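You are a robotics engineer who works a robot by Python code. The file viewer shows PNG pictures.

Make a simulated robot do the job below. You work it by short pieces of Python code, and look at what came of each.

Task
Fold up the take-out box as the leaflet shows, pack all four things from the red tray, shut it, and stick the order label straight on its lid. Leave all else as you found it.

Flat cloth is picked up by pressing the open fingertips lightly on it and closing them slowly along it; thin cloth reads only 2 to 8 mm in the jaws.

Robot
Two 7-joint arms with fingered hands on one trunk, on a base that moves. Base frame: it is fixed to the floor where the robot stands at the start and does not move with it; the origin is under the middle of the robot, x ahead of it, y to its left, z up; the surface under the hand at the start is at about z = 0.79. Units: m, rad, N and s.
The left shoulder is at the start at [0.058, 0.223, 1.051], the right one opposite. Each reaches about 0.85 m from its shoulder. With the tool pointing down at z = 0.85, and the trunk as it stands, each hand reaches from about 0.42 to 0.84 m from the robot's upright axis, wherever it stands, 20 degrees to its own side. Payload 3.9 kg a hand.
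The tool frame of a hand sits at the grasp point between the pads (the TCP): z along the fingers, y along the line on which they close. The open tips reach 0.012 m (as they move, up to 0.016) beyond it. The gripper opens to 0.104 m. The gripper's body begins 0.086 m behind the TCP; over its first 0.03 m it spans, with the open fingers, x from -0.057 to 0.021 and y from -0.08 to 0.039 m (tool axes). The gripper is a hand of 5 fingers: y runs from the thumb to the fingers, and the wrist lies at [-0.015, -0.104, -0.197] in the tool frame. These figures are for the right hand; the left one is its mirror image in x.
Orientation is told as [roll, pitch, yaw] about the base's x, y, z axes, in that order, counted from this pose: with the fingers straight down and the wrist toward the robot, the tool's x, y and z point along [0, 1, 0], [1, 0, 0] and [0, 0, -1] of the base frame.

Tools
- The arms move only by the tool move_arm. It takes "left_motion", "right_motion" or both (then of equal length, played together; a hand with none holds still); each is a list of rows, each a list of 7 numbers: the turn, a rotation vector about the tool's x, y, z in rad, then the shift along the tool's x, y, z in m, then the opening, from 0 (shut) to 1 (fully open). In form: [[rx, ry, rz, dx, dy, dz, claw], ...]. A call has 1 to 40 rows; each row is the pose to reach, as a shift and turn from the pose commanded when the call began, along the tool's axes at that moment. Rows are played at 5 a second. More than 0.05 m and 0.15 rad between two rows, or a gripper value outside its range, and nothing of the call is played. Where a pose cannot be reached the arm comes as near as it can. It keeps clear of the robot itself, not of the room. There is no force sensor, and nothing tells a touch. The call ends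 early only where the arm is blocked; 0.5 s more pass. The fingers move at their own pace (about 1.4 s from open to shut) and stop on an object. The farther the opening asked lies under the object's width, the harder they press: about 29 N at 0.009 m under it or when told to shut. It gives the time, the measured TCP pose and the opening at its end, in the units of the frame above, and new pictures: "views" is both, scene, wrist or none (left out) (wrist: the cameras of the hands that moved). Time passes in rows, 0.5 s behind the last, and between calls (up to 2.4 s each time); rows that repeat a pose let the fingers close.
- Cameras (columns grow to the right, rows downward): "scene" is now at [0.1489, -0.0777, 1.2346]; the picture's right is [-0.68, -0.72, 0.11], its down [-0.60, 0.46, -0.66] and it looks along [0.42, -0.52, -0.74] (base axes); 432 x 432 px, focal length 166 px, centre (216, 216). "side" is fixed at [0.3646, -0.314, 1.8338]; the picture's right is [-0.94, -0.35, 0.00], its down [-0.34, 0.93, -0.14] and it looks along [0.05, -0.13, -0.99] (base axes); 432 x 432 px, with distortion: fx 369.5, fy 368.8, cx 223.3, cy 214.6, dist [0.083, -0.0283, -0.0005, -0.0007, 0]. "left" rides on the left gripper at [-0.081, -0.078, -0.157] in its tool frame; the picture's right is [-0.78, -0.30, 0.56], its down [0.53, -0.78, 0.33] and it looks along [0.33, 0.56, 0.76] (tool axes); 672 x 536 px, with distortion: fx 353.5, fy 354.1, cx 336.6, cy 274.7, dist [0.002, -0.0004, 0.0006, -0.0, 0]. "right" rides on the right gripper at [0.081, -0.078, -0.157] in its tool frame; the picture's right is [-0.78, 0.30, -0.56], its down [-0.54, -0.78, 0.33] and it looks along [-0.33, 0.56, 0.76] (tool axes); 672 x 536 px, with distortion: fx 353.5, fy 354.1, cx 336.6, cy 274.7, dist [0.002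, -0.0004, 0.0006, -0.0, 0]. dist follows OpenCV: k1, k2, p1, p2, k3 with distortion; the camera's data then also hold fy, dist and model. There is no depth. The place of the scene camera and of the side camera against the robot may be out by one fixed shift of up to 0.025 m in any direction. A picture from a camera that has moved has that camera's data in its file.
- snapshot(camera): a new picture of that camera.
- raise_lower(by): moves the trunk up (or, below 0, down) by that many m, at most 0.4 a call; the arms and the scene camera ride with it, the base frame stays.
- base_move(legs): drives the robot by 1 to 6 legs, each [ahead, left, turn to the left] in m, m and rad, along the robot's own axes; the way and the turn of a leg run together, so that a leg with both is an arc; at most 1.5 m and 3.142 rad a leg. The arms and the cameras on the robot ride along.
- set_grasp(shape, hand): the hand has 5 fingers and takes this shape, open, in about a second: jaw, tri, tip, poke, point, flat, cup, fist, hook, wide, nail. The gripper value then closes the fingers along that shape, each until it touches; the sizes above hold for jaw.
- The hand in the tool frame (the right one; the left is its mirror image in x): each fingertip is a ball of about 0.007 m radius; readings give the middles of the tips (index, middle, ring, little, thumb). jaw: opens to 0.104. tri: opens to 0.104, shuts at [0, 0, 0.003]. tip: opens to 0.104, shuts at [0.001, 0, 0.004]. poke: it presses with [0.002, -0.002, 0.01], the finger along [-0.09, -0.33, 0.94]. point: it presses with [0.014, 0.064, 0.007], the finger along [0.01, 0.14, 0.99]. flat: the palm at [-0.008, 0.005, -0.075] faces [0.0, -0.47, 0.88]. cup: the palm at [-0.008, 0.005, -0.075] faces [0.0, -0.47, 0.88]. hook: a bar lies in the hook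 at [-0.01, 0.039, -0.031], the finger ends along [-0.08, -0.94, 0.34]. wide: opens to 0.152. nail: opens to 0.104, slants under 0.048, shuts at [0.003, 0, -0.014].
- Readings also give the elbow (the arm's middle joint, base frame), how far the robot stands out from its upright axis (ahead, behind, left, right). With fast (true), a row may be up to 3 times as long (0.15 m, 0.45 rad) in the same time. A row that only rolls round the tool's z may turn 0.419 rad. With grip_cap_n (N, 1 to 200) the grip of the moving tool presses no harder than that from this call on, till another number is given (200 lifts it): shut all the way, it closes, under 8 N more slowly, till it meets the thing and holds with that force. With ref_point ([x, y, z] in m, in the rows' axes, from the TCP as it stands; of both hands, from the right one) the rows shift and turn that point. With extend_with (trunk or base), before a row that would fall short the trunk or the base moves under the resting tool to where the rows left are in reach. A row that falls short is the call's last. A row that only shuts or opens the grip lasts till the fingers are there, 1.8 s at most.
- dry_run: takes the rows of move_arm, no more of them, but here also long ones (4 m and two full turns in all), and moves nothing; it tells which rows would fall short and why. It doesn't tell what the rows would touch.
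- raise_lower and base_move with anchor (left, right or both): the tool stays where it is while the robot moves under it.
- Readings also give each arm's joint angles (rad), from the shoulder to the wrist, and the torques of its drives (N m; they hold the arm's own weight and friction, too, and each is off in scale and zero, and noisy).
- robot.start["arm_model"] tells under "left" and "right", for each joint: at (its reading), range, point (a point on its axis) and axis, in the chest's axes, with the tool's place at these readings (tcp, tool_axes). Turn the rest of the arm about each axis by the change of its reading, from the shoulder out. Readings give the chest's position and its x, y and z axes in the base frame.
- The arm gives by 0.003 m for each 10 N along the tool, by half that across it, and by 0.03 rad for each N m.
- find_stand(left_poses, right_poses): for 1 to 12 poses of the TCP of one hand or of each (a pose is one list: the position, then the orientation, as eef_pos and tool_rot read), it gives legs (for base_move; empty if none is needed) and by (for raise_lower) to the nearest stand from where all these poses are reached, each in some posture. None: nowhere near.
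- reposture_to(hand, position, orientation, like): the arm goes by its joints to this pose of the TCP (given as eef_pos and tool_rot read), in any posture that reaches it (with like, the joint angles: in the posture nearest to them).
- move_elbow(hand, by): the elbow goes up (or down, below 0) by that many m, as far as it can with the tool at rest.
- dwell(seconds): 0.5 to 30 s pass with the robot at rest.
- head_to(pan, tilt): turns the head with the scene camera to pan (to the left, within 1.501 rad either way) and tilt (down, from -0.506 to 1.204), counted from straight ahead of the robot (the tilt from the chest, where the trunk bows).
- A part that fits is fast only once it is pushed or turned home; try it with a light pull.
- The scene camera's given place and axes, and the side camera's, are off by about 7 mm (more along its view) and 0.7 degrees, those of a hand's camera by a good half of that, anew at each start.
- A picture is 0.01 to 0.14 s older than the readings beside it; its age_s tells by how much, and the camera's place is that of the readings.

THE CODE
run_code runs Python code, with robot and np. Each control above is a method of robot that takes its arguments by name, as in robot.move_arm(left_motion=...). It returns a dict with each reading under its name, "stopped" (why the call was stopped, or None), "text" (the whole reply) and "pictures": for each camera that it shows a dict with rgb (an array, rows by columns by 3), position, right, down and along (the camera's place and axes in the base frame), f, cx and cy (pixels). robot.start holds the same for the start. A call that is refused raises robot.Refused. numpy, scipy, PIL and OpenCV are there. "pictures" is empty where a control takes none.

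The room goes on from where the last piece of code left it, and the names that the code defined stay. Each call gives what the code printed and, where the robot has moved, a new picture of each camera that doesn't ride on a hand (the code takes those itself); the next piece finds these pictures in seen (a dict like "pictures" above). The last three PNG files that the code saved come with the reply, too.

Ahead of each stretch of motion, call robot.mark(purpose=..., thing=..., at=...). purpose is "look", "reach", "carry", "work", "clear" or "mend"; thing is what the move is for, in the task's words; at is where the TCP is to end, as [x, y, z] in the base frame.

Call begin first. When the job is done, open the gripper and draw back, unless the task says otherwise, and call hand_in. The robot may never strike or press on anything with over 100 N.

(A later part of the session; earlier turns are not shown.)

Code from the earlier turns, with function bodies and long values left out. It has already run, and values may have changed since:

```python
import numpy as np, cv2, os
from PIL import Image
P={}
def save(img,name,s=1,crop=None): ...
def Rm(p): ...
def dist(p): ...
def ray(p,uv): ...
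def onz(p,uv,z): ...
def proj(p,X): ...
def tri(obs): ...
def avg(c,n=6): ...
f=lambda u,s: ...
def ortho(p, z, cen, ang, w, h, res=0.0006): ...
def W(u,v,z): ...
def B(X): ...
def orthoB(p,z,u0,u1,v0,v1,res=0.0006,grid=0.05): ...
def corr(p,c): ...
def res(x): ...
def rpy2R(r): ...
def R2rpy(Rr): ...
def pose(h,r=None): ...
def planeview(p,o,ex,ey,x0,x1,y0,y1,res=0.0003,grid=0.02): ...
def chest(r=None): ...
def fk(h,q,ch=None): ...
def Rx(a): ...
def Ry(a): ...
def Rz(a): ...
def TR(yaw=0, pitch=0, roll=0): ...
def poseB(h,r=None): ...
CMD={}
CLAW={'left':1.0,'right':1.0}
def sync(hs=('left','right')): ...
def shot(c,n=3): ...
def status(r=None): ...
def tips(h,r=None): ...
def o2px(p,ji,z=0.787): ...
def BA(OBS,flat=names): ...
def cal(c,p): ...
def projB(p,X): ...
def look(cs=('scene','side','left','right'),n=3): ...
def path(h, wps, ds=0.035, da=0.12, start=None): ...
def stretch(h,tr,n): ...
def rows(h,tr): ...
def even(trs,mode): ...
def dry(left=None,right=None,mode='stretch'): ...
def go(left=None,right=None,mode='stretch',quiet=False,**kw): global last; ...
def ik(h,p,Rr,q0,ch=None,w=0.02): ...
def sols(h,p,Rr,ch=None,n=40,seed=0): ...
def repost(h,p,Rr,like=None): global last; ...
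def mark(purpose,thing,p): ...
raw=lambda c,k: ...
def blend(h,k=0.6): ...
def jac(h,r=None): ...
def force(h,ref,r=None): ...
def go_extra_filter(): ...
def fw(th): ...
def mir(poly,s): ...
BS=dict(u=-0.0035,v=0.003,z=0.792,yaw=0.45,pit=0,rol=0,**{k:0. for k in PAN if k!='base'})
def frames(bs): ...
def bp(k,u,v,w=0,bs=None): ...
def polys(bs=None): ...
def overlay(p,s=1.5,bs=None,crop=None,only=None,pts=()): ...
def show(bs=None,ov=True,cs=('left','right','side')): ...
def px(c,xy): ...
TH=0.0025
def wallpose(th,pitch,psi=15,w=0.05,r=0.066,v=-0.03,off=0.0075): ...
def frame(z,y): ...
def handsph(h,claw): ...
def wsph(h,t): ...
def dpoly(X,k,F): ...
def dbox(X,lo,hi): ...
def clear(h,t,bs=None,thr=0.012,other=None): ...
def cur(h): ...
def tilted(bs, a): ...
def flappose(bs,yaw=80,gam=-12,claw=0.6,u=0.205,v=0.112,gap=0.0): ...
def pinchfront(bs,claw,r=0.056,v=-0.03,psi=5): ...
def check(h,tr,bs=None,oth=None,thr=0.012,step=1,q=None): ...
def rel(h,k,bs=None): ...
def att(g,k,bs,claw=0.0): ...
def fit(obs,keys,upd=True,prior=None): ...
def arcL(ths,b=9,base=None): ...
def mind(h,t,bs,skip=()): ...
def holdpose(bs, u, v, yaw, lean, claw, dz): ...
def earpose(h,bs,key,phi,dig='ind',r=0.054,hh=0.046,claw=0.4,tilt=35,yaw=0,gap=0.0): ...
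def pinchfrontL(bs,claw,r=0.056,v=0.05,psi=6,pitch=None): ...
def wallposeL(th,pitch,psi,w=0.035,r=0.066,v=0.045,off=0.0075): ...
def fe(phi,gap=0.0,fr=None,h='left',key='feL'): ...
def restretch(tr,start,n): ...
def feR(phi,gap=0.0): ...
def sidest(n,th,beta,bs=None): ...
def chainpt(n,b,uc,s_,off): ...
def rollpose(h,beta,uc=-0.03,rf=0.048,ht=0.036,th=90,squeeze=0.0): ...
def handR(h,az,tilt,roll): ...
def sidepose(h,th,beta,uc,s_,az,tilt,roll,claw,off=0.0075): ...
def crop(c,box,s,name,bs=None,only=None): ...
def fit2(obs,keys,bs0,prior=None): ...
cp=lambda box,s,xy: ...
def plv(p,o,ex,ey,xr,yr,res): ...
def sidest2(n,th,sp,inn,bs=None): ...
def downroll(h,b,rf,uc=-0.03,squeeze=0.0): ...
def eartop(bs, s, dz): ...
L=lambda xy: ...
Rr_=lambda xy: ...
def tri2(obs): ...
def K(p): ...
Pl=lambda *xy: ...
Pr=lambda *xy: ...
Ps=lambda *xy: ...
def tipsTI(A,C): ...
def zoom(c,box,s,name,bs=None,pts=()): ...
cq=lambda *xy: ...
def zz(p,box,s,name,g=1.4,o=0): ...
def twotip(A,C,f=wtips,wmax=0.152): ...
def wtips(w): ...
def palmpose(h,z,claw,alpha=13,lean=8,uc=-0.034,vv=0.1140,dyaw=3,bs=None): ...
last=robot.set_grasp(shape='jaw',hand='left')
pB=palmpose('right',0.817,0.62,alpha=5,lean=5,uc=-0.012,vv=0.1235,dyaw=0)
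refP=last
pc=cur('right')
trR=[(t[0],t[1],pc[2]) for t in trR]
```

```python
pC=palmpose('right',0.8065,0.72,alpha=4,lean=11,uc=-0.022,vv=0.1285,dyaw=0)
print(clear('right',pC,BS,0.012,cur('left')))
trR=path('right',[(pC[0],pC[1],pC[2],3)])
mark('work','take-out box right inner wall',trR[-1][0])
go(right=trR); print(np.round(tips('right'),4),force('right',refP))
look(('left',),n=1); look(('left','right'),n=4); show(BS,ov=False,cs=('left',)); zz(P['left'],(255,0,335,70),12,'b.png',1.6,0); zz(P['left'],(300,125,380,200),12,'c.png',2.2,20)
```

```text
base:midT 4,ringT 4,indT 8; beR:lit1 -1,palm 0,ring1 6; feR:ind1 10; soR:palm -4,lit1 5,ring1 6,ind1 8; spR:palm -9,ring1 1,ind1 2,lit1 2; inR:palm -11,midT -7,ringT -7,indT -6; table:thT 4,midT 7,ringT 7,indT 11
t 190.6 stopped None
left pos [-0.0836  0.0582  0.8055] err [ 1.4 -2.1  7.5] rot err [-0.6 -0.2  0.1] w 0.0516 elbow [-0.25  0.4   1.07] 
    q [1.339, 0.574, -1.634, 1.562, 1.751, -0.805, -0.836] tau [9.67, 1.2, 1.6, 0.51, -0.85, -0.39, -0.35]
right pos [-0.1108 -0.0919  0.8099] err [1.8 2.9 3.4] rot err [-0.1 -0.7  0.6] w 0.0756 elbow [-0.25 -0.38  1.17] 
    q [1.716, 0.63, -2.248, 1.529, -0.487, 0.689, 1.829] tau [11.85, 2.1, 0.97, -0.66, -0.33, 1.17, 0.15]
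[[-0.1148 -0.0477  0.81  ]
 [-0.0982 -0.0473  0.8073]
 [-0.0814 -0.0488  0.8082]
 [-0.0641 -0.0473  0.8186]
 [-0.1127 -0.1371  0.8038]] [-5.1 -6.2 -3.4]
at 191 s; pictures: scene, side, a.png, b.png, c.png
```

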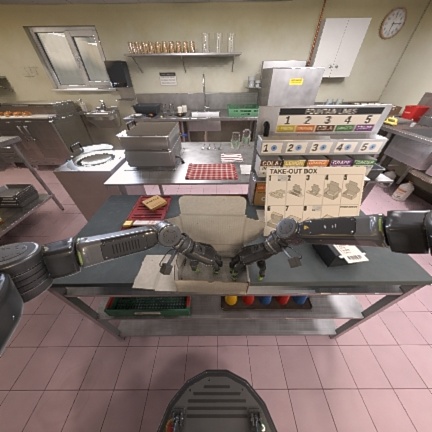

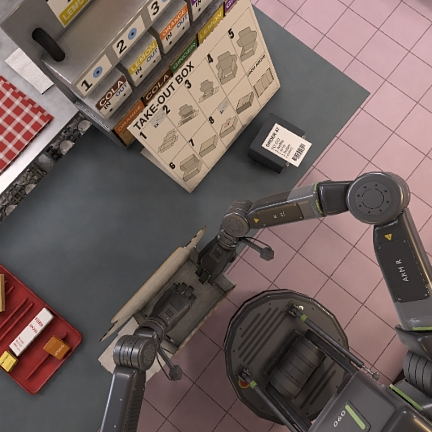

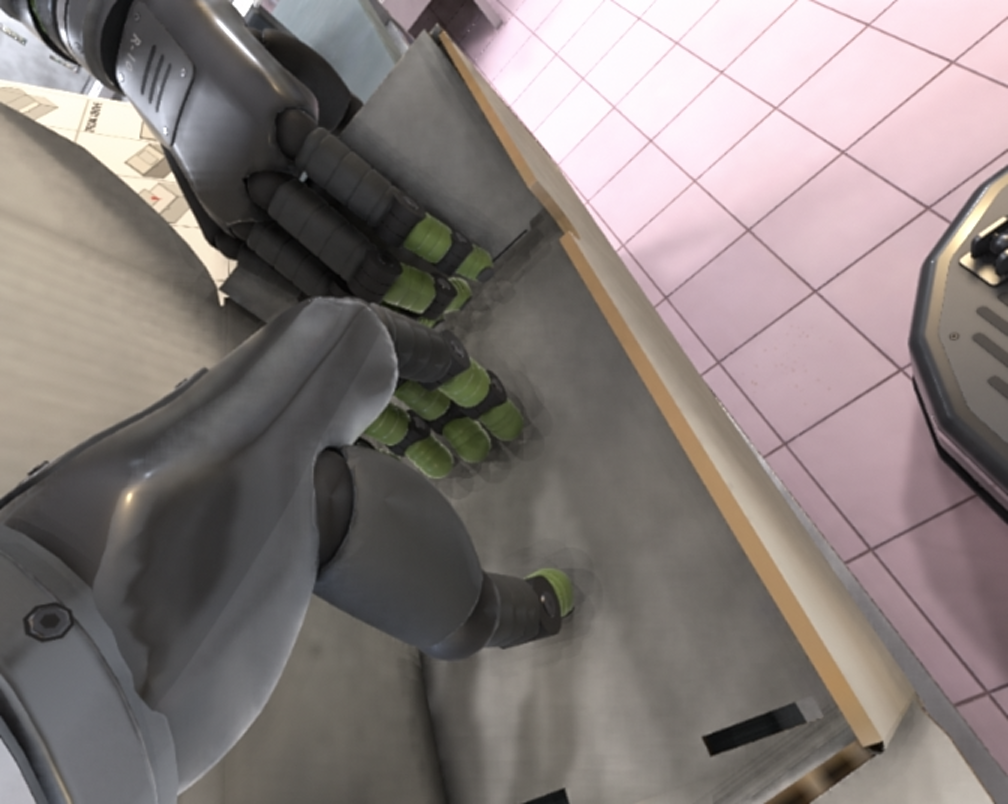

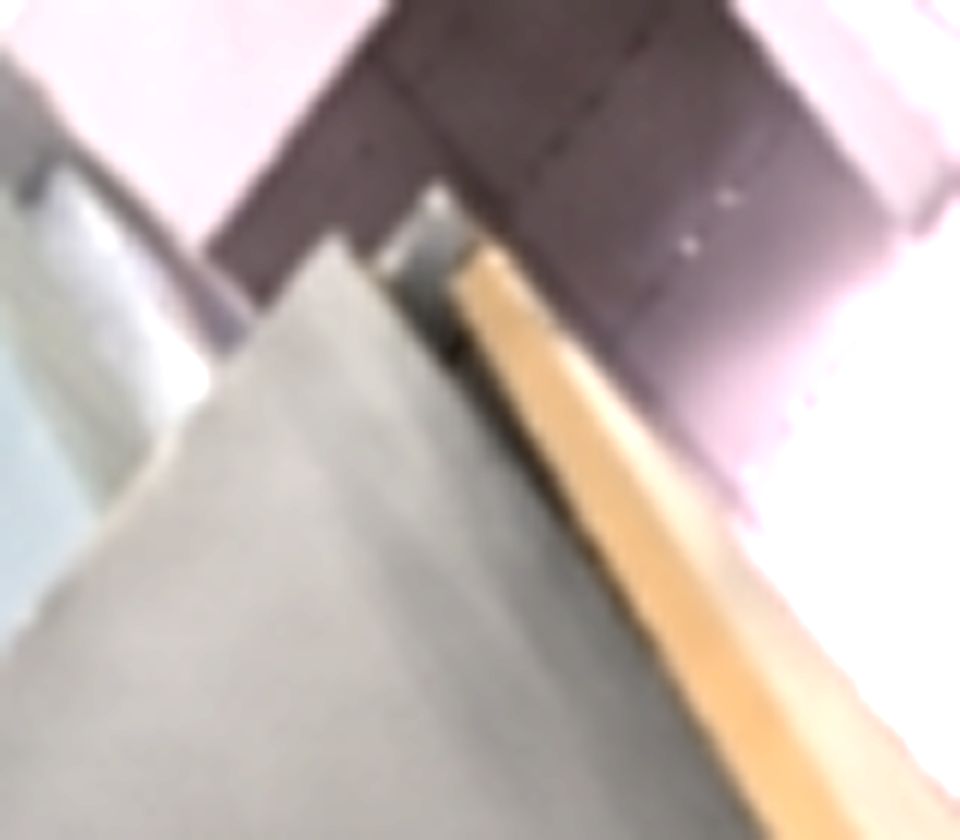

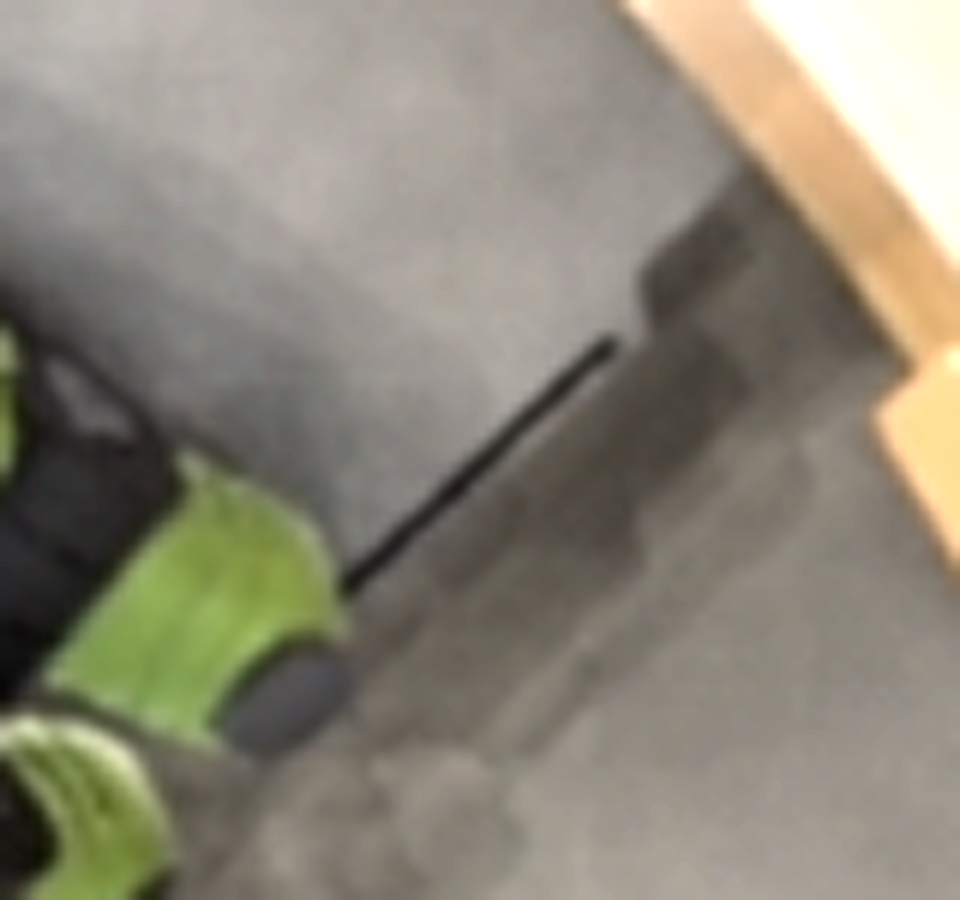

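```python
pc=cur('right')
trR=[(pc[0]+[0.001,dv,-dz],pc[1],pc[2]) for dv,dz in ((0.002,0.003),(0.003,0.006),(0.004,0.009),(0.004,0.012))]
mark('work','take-out box right inner wall',trR[-1][0])
go(right=trR); print(np.round(tips('right'),4),force('right',refP))
look(('left',),n=1); look(('left','right'),n=4); show(BS,ov=False,cs=('left',)); zz(P['left'],(255,0,335,70),12,'b.png',1.6,0); zz(P['left'],(300,125,380,200),12,'c.png',2.2,20)
```

```text
t 191.9 stopped None
left pos [-0.0846  0.0561  0.8053] err [ 0.5 -4.2  7.3] rot err [-0.7 -0.3  0.1] w 0.0526 elbow [-0.25  0.4   1.07] 
    q [1.337, 0.574, -1.634, 1.56, 1.749, -0.801, -0.838] tau [9.67, 1.57, 2.05, 1.4, -0.53, -0.57, -0.25]
right pos [-0.1075 -0.0906  0.8047] err [ 4.1  0.3 10.2] rot err [ 0.1 -2.   0.2] w 0.0746 elbow [-0.25 -0.38  1.16] 
    q [1.702, 0.623, -2.244, 1.527, -0.496, 0.658, 1.82] tau [7.47, 0.51, -1.21, -0.4, -0.79, 0.14, 0.22]
[[-0.1112 -0.0463  0.8048]
 [-0.0945 -0.046   0.8025]
 [-0.0778 -0.0476  0.8038]
 [-0.0607 -0.0463  0.8146]
 [-0.1107 -0.1359  0.7983]] [ -2.9  -0.4 -15.8]
at 192 s; pictures: scene, side, a.png, b.png, c.png
```

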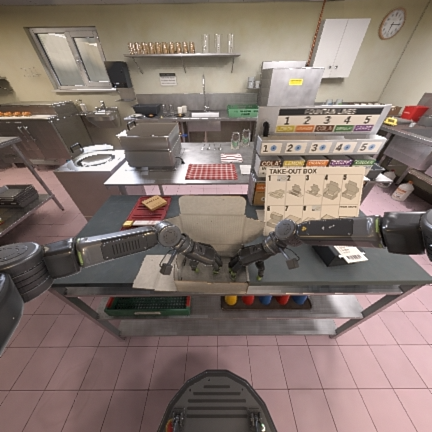

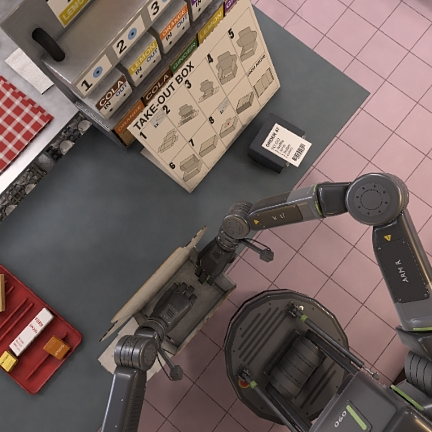

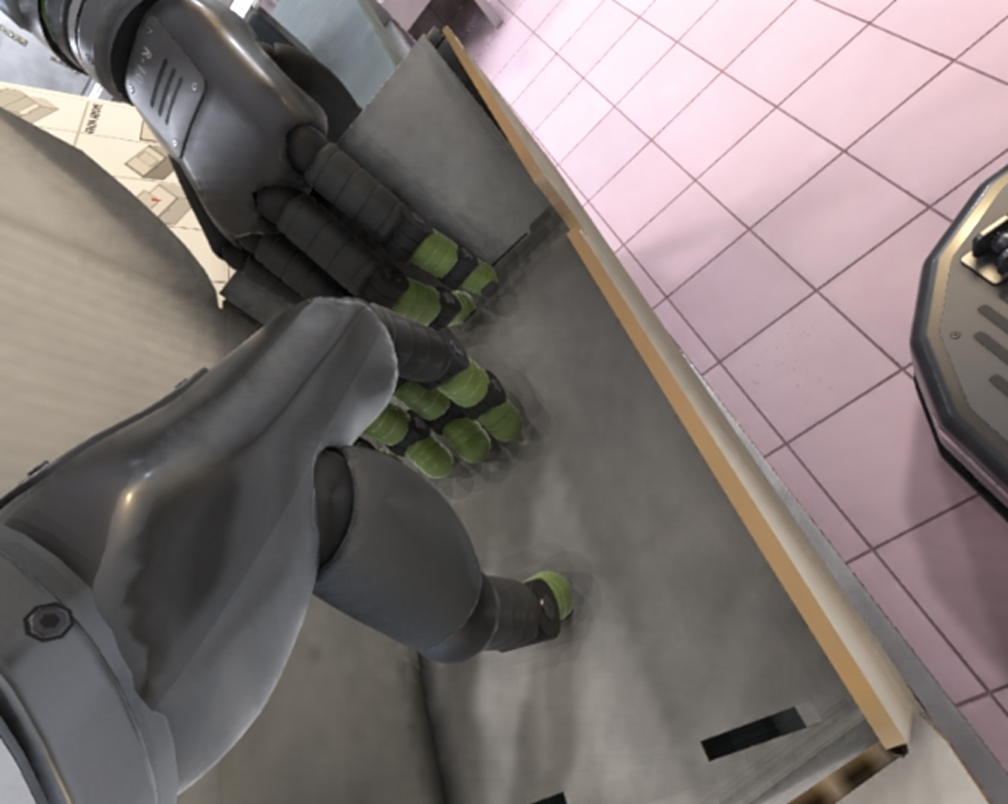

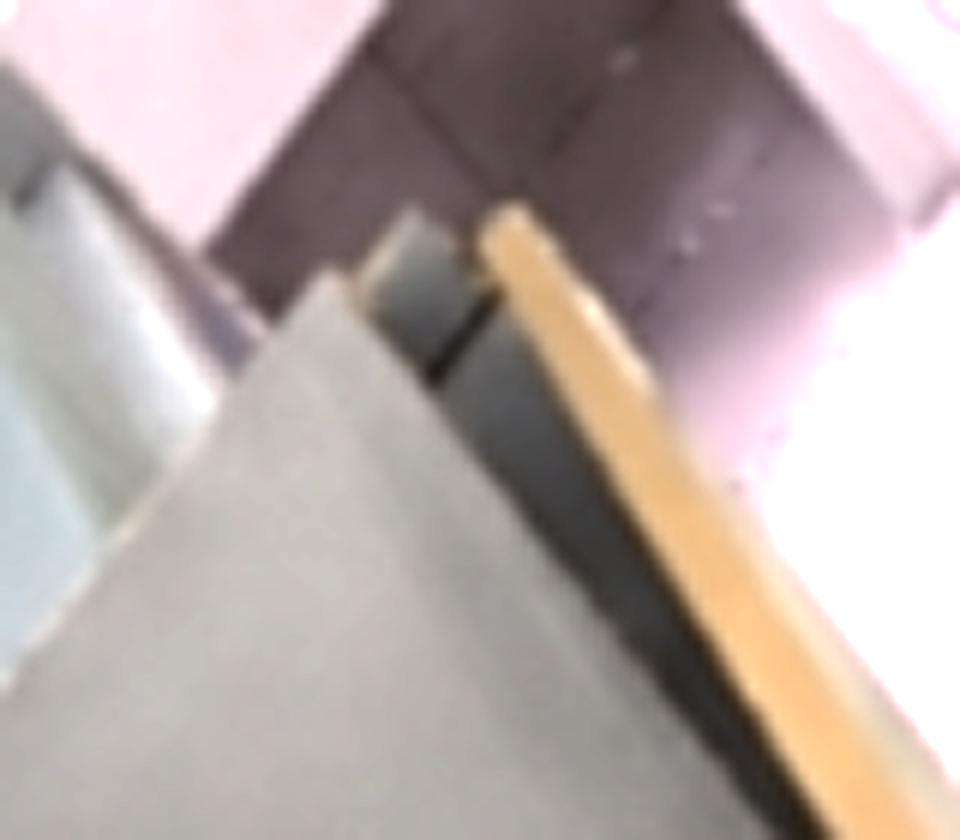

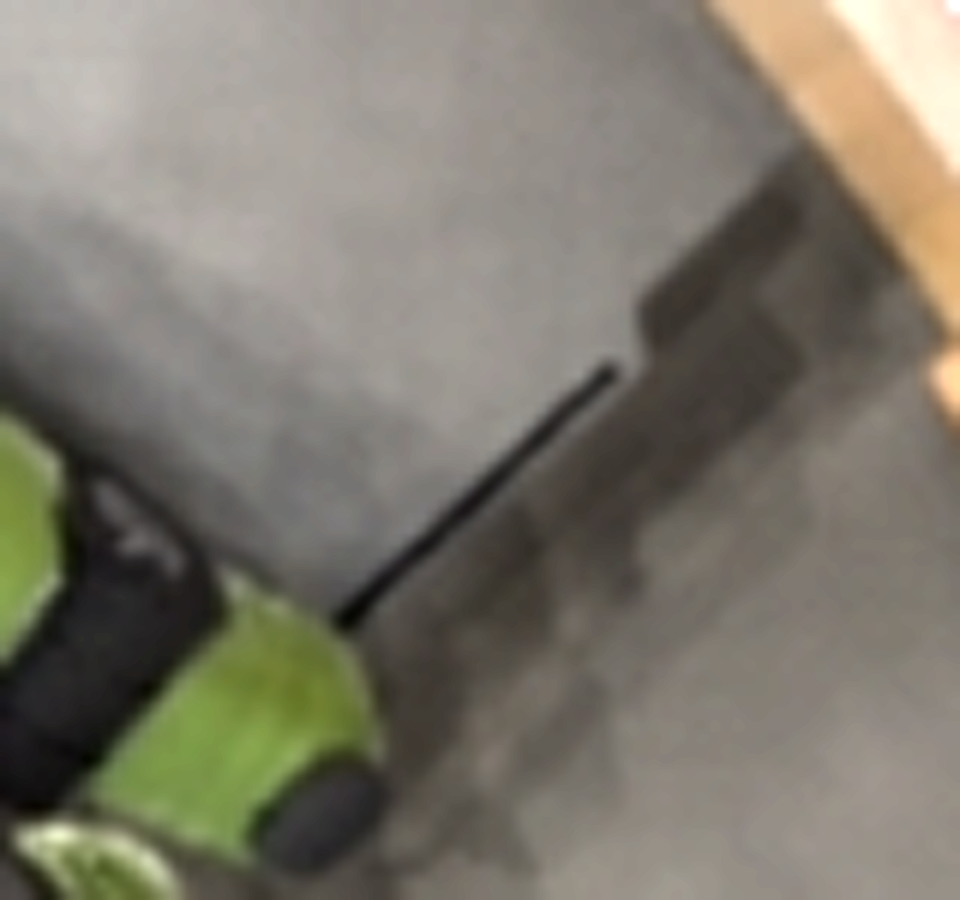

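```python
pl=cur('left')
trL=[(pl[0]+[0,0,0.012],pl[1],0.5),(pl[0]+[0,0.028,0.013],pl[1],0.45),(pl[0]+[0,0.028,0.002],pl[1],0.45)]
check('left',trL,BS,None,0.006)
mark('work','take-out box right inner wall',CMD['right'][0])
go(trL,quiet=True)
last=robot.set_grasp(shape='wide',hand='right'); CLAW['right']=1.0; status(); print(np.round(tips('right'),4),force('right',refP))
look(('left',),n=1); look(('left','right'),n=4); show(BS,ov=False,cs=('left','right')); zz(P['left'],(245,15,325,85),12,'c.png',1.6,0)
```

```text
2 [-0.085  0.088  0.8  ]  base:indT -3,midT -3,thT -2,ringT 2; table:indT 0,midT 0,thT 1,ringT 5
  q end [ 1.32  0.64 -1.63  1.57  1.78 -0.83 -0.91]
t 194.0 stopped None
left pos [-0.086   0.0865  0.8059] err [-0.9 -1.8  5.9] rot err [-0.7 -0.4  0.1] w 0.0508 elbow [-0.26  0.43  1.07] 
    q [1.318, 0.648, -1.606, 1.583, 1.775, -0.829, -0.899] tau [11.69, 1.04, 3.15, 1.52, -0.6, -0.31, -0.15]
right pos [-0.1076 -0.0904  0.8027] err [4.  0.5 8.2] rot err [ 0.3 -2.3  0.4] w 0.1503 elbow [-0.25 -0.38  1.16] 
    q [1.696, 0.628, -2.241, 1.529, -0.496, 0.654, 1.81] tau [7.74, 1.02, -0.39, -0.97, -0.4, 0.74, 0.35]
[[-0.1065 -0.0089  0.8242]
 [-0.0908 -0.0127  0.8172]
 [-0.0738 -0.0116  0.8194]
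 [-0.0531 -0.0211  0.8336]
 [-0.1086 -0.1743  0.8104]] [ -4.4  -2.7 -10.8]
at 195 s; pictures: scene, side, a.png, b.png, c.png
```

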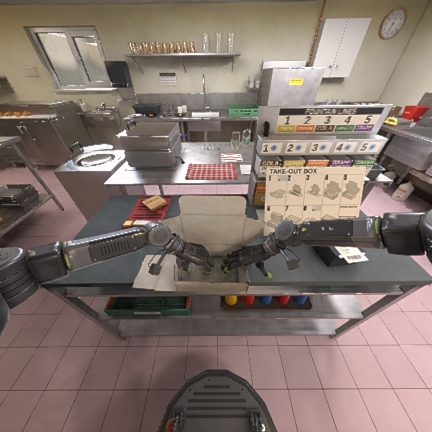

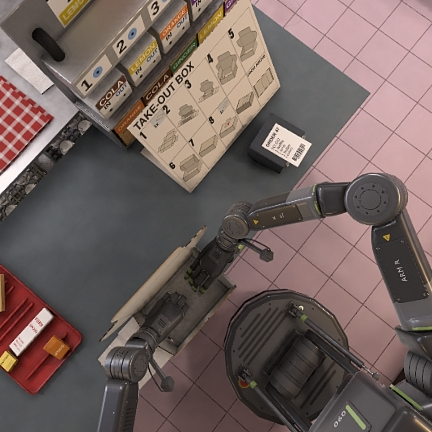

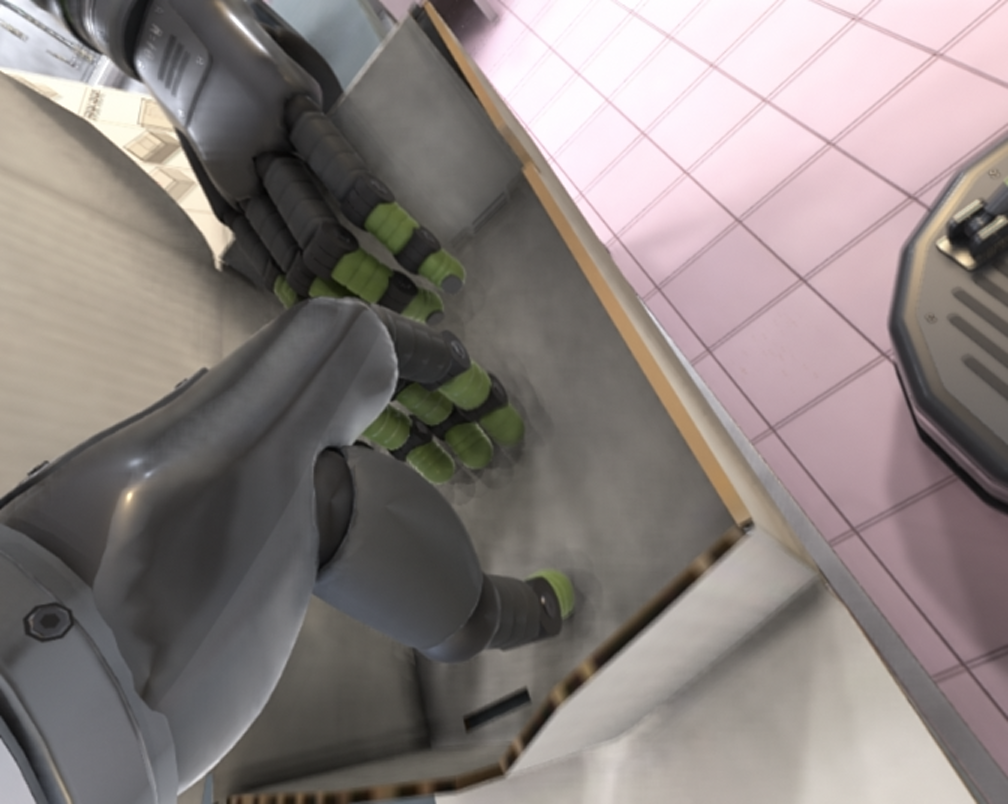

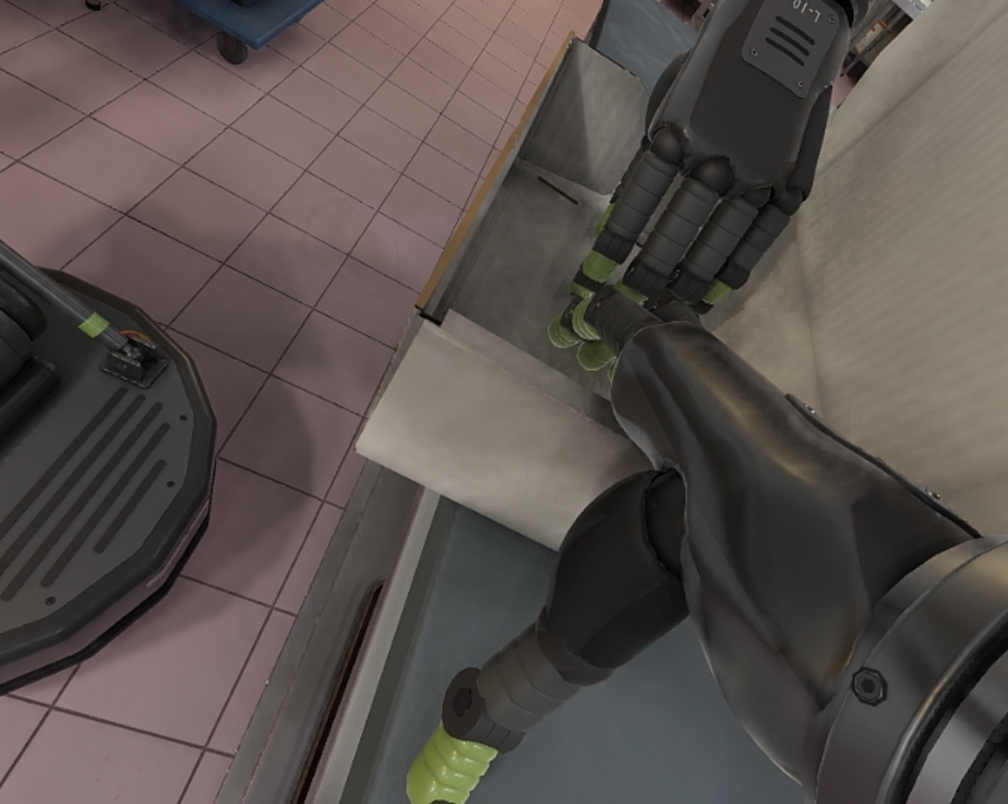

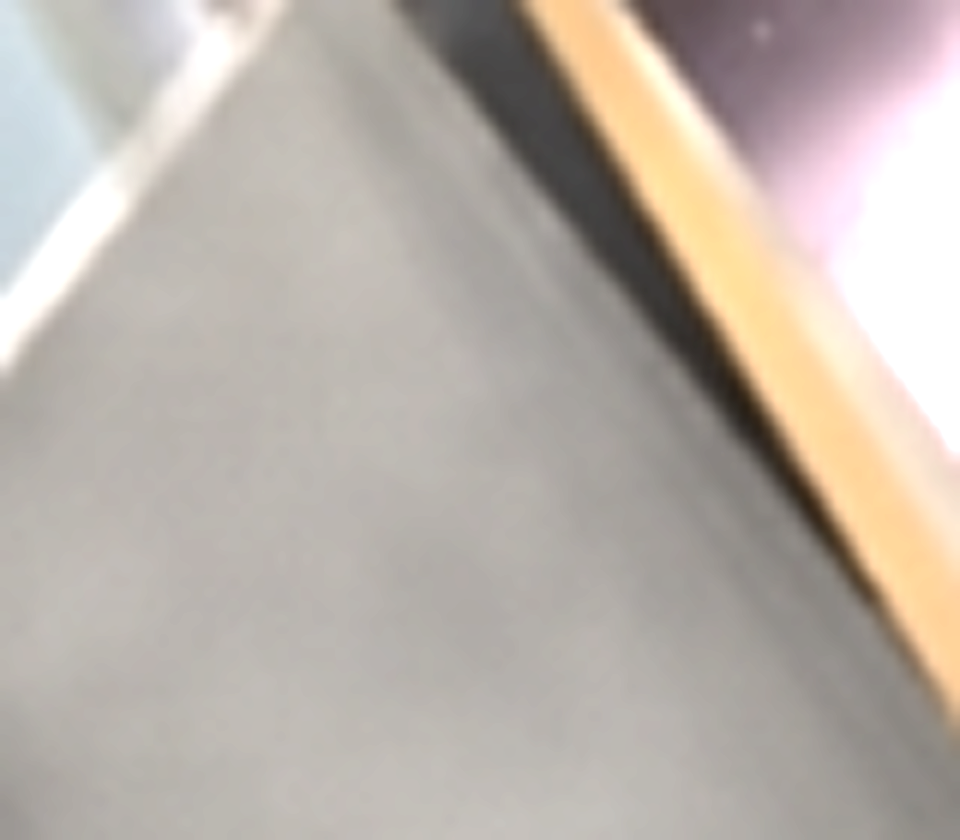

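```python
zz(P['left'],(245,0,315,50),14,'a.png',1.5,0); zz(P['left'],(285,95,365,175),12,'b.png',2.4,25)
obs=[('right','soR',(-0.0753,-0.1965,-TH),Pr(414,316)),('right','soR',(-0.0753,-0.1165,-TH),Pr(356,449)),('right','front',(-0.1515,0.1153,0),Pr(578,36)),('right','front',(-0.1515,-0.1153,0),Pr(426,309)),
('left','front',(-0.1515,0.1153,0),Pl(738,523)),('left','front',(-0.1515,-0.1153,0),Pl(426,5)),('left','back',(0.1522,-0.1153,0),Pl(220,268)),('left','base',(0.054,0.1115,0),Pl(466,724)),('left','base',(0.024,0.1115,0),Pl(529,696)),
('left','inR',(0.0715,-0.2025,-TH),Pl(222,258))]
b10=fit2(obs[:-1],['u','v','yaw','front','back','soR'],dict(BS,spR=90,inR=80))
Image.fromarray(overlay(P['left'],3,b10,(130,0,430,220))).save('c.png')
```

```text
{'u': -0.0849, 'v': 0.0302, 'yaw': -2.2, 'front': 88.3, 'back': 86.9, 'soR': 88.4} res [ 3.8  2.  -4.3  0.1 -1.9 -5.3 -2.6  0.7  0.   3.6 -4.9 -1.2 -3.1 -2.1  0.9 -0.6  1.  -2.3]
at 195 s; pictures: a.png, b.png, c.png
```

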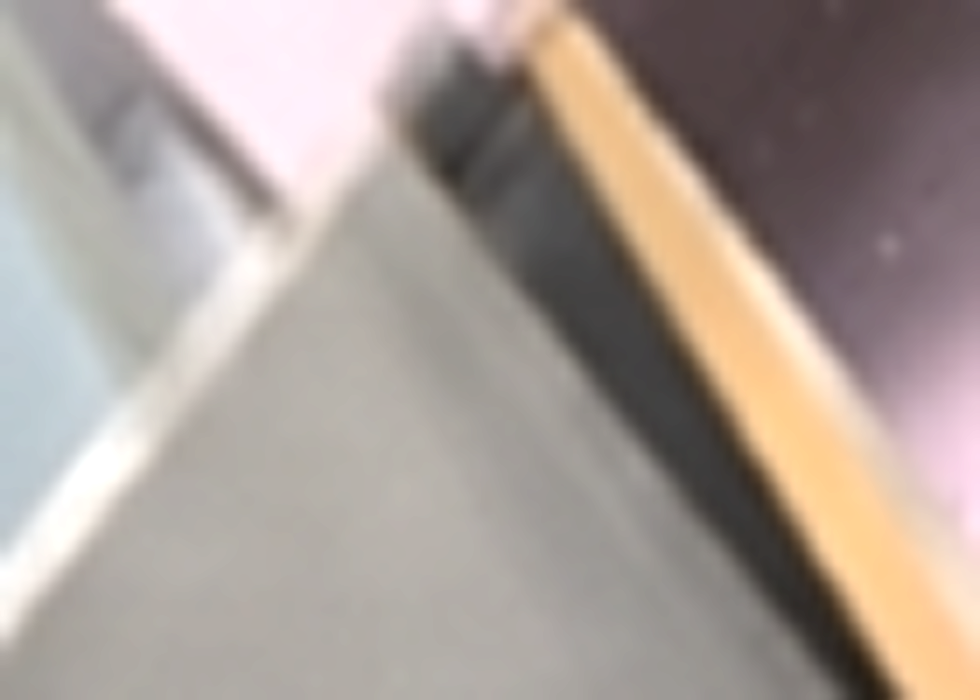

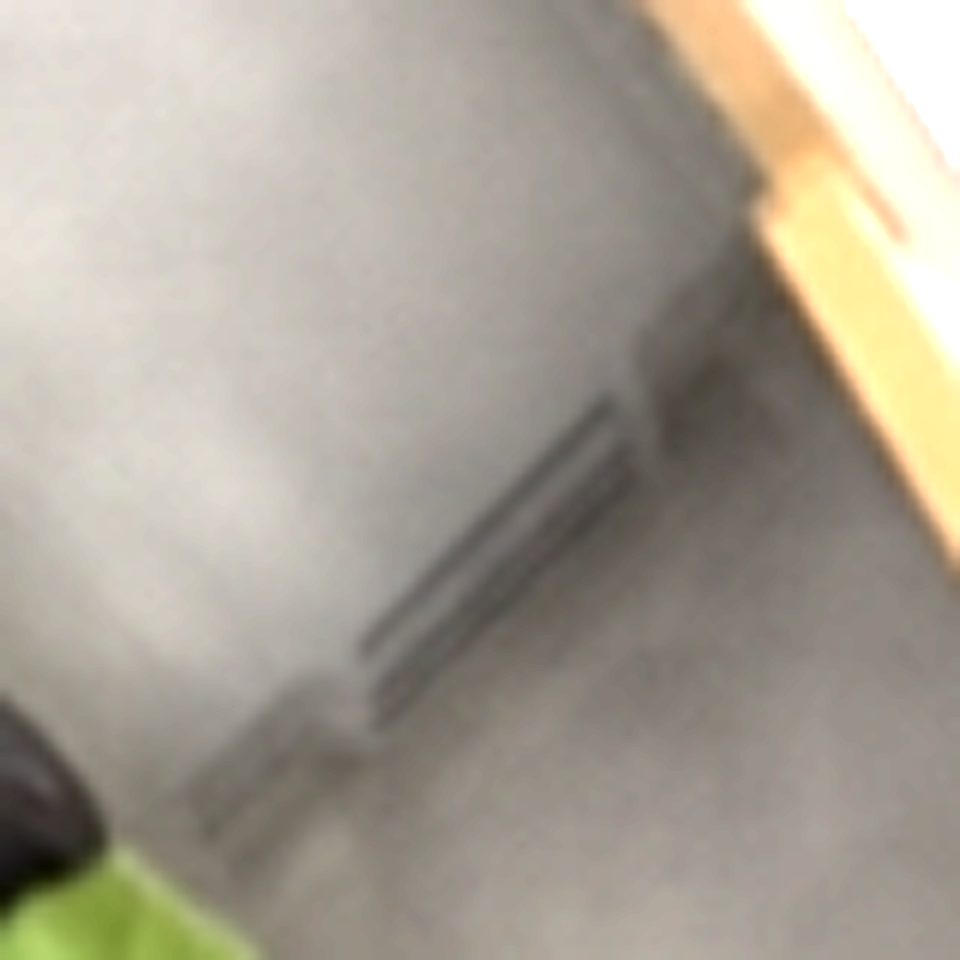

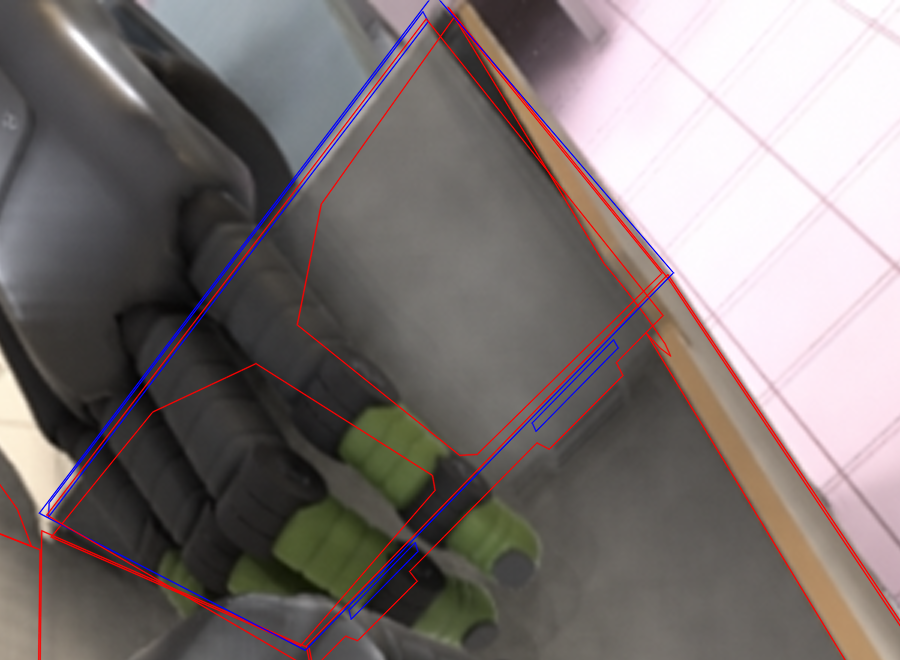

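```python
look(('left','right'),n=4)
def tabview(b=None):
    zz(P['left'],(245,0,315,50),14,'a.png',1.5,0); zz(P['left'],(285,95,365,175),12,'b.png',2.4,25)
    Image.fromarray(overlay(P['left'],3,b or BS,(130,0,430,220))).save('c.png')
tabview(b10)
```

```text
at 195 s; pictures: a.png, b.png, c.png
```

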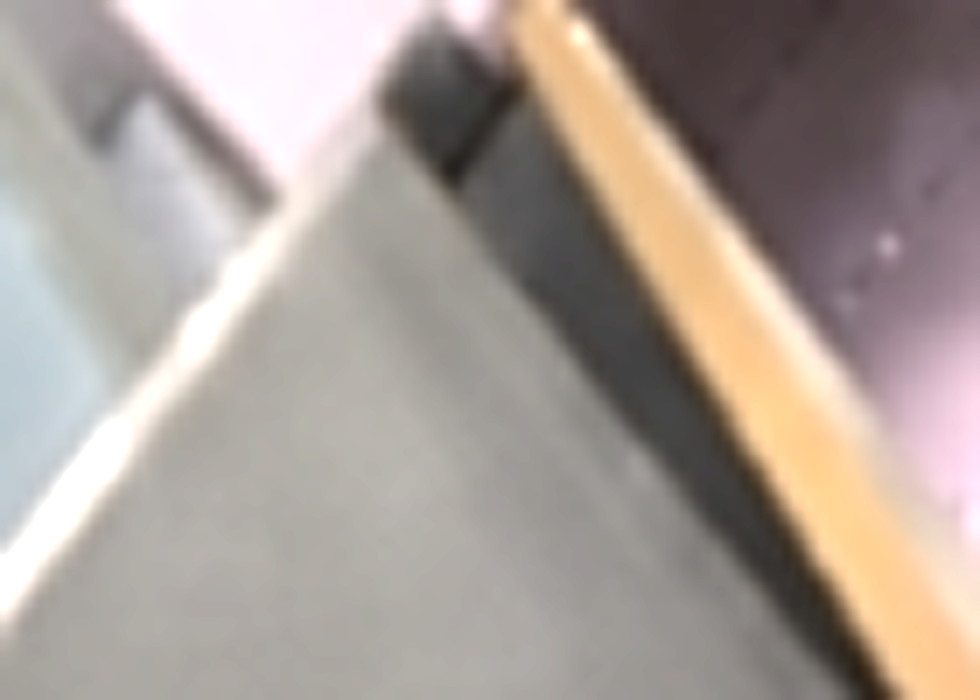

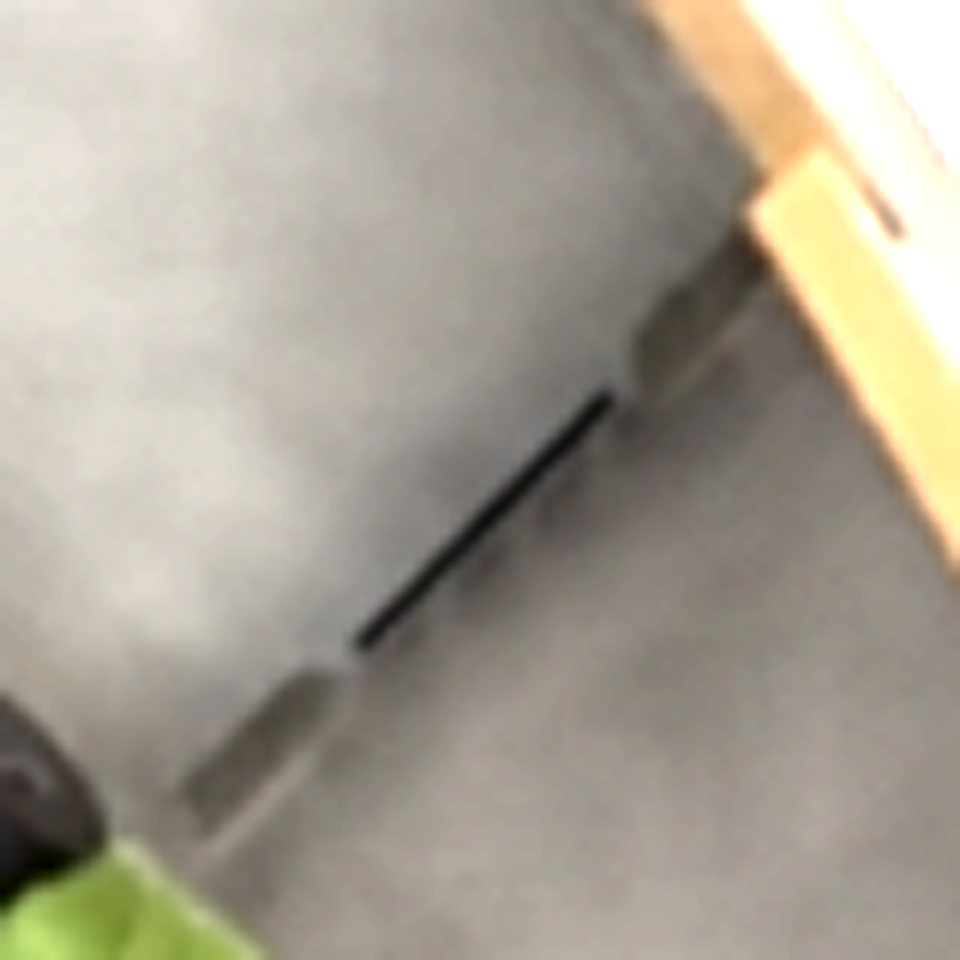

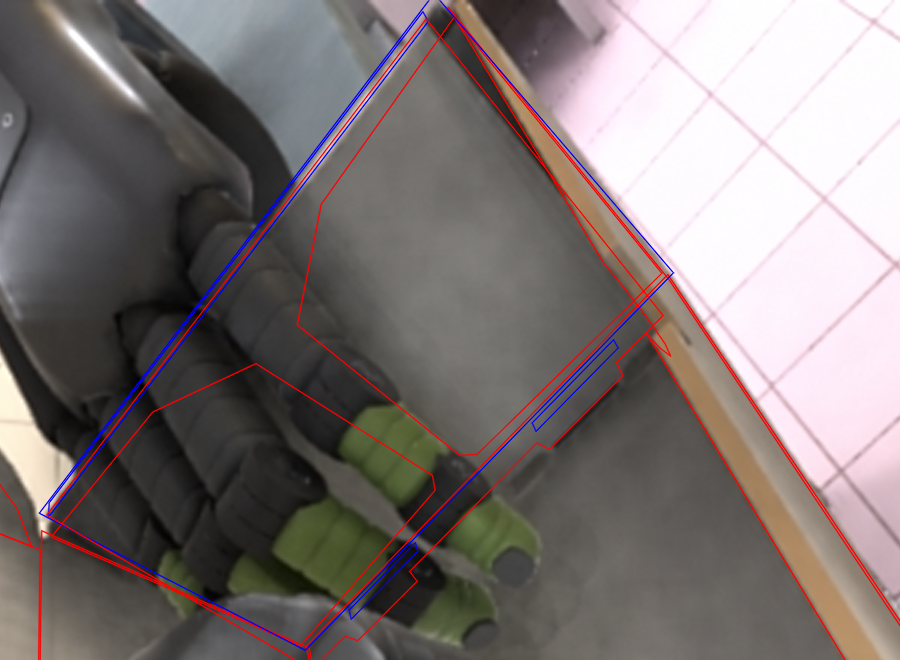

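```python
BS.update(b10)
pc=cur('right'); cpt=np.array([-0.035,0.02,-0.067]); cw=pc[0]+pc[1]@cpt
Rn=palmpose('right',0.8,0,alpha=10,lean=14.5,dyaw=0)[1]
pn=(cw+[0,0,0.003]-Rn@cpt,Rn,0.02)
# actual pose will be about 5 mm higher and 2 deg less lean
pa,Ra=poseB('right',last); cwa=pa+Ra@cpt; Ra2=palmpose('right',0.8,0,alpha=10,lean=13,dyaw=0)[1]; pact=(cwa+[0,0,0.0005]-Ra2@cpt,Ra2,0.09)
print(pn[0],pact[0],bp('base',-0.02,-0.114)); print(clear('right',pact,dict(BS,spR=85,inR=95,soR=90),0.012,cur('left')))
trR=path('right',[(pn[0],pn[1],0.45,3)])+[(pn[0],pn[1],0.02)]
dry(right=trR);
```

```text
[-0.11500435 -0.08426392  0.79932052] [-0.11206023 -0.08387347  0.80568425] [-0.10917305 -0.0829537   0.7925    ]
base:ringT 1,midT 2,indT 6,thT 6; beR:palm -3,lit1 3,litT 3,ringT 4; feR:thT 3,indT 4,midT 4,ringT 7; soR:palm -6,thT 1,lit1 5,litT 5; spR:palm -11,ring1 -1,lit1 0,ind1 2; inR:palm -9,lit1 -2,litT -2,ring1 -2; table:ringT 4,thT 4,midT 5,indT 9
4 rows: every row is in reach
right fingertips at the last pose, as now bent (base frame): [[0.388, -0.217, 0.828], [0.403, -0.223, 0.824], [0.419, -0.23, 0.823], [0.439, -0.245, 0.841], [0.327, -0.368, 0.8]]
at 195 s; pictures: scene, side
```

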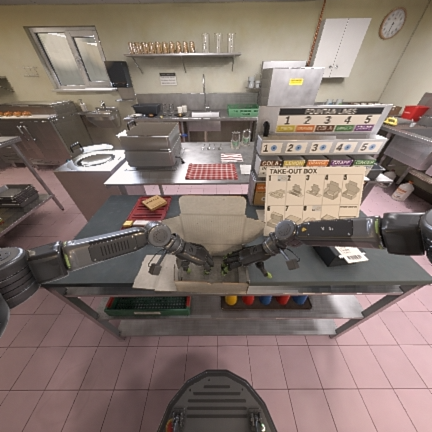

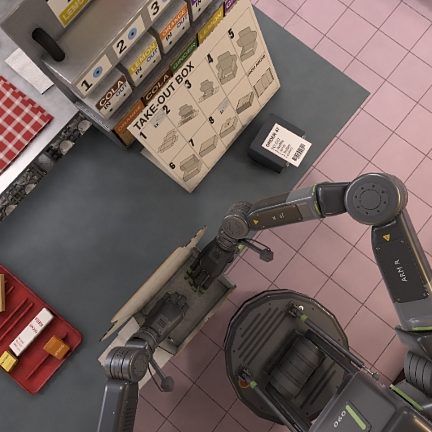

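```python
R1=palmpose('right',0.8,0,alpha=4,lean=14.5,dyaw=0)[1]; q1=(cw+[0,0,0.002]-R1@cpt,R1,0.6)
trR=[q1,(q1[0],q1[1],0.26)]+path('right',[(pn[0],pn[1],0.05,2)],start=(q1[0],q1[1],0.26))+[(pn[0],pn[1],0.01)]
mark('work','take-out box right inner wall',pn[0])
go(right=trR); print(last['right_fingertips']); print(np.round(tips('right'),4),force('right',refP))
look(('left',),n=1); look(('left','right','side'),n=1); look(('left',),n=4); tabview(dict(BS,spR=90,inR=90,soR=90))
```

```text
t 198.5 stopped None
left pos [-0.0859  0.0869  0.8058] err [-0.9 -1.4  5.8] rot err [-0.6 -0.3  0.1] w 0.0463 elbow [-0.26  0.43  1.07] 
    q [1.316, 0.649, -1.604, 1.583, 1.778, -0.829, -0.904] tau [11.78, -0.19, 3.48, 1.89, -0.3, -0.02, -0.12]
right pos [-0.1113 -0.085   0.8063] err [ 3.7 -0.8  7. ] rot err [-0.7 -2.   0.8] w 0.0182 elbow [-0.25 -0.39  1.15] 
    q [1.628, 0.651, -2.166, 1.475, -0.422, 0.745, 1.745] tau [8.31, -0.92, 1.37, 0.01, 0.47, -0.64, 0.52]
[[0.0059, 0.0111, 0.0028], [-0.0107, 0.0115, 0.0028], [-0.0279, 0.0163, -0.0008], [-0.0458, 0.0768, -0.0368], [0.0019, -0.0082, -0.0019]]
[[-0.117  -0.0735  0.8066]
 [-0.1007 -0.0735  0.8031]
 [-0.0829 -0.0698  0.8037]
 [-0.0543 -0.0167  0.8441]
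 [-0.1133 -0.0934  0.8072]] [ -1.7   6.5 -11.8]
at 199 s; pictures: scene, side, a.png, b.png, c.png
```

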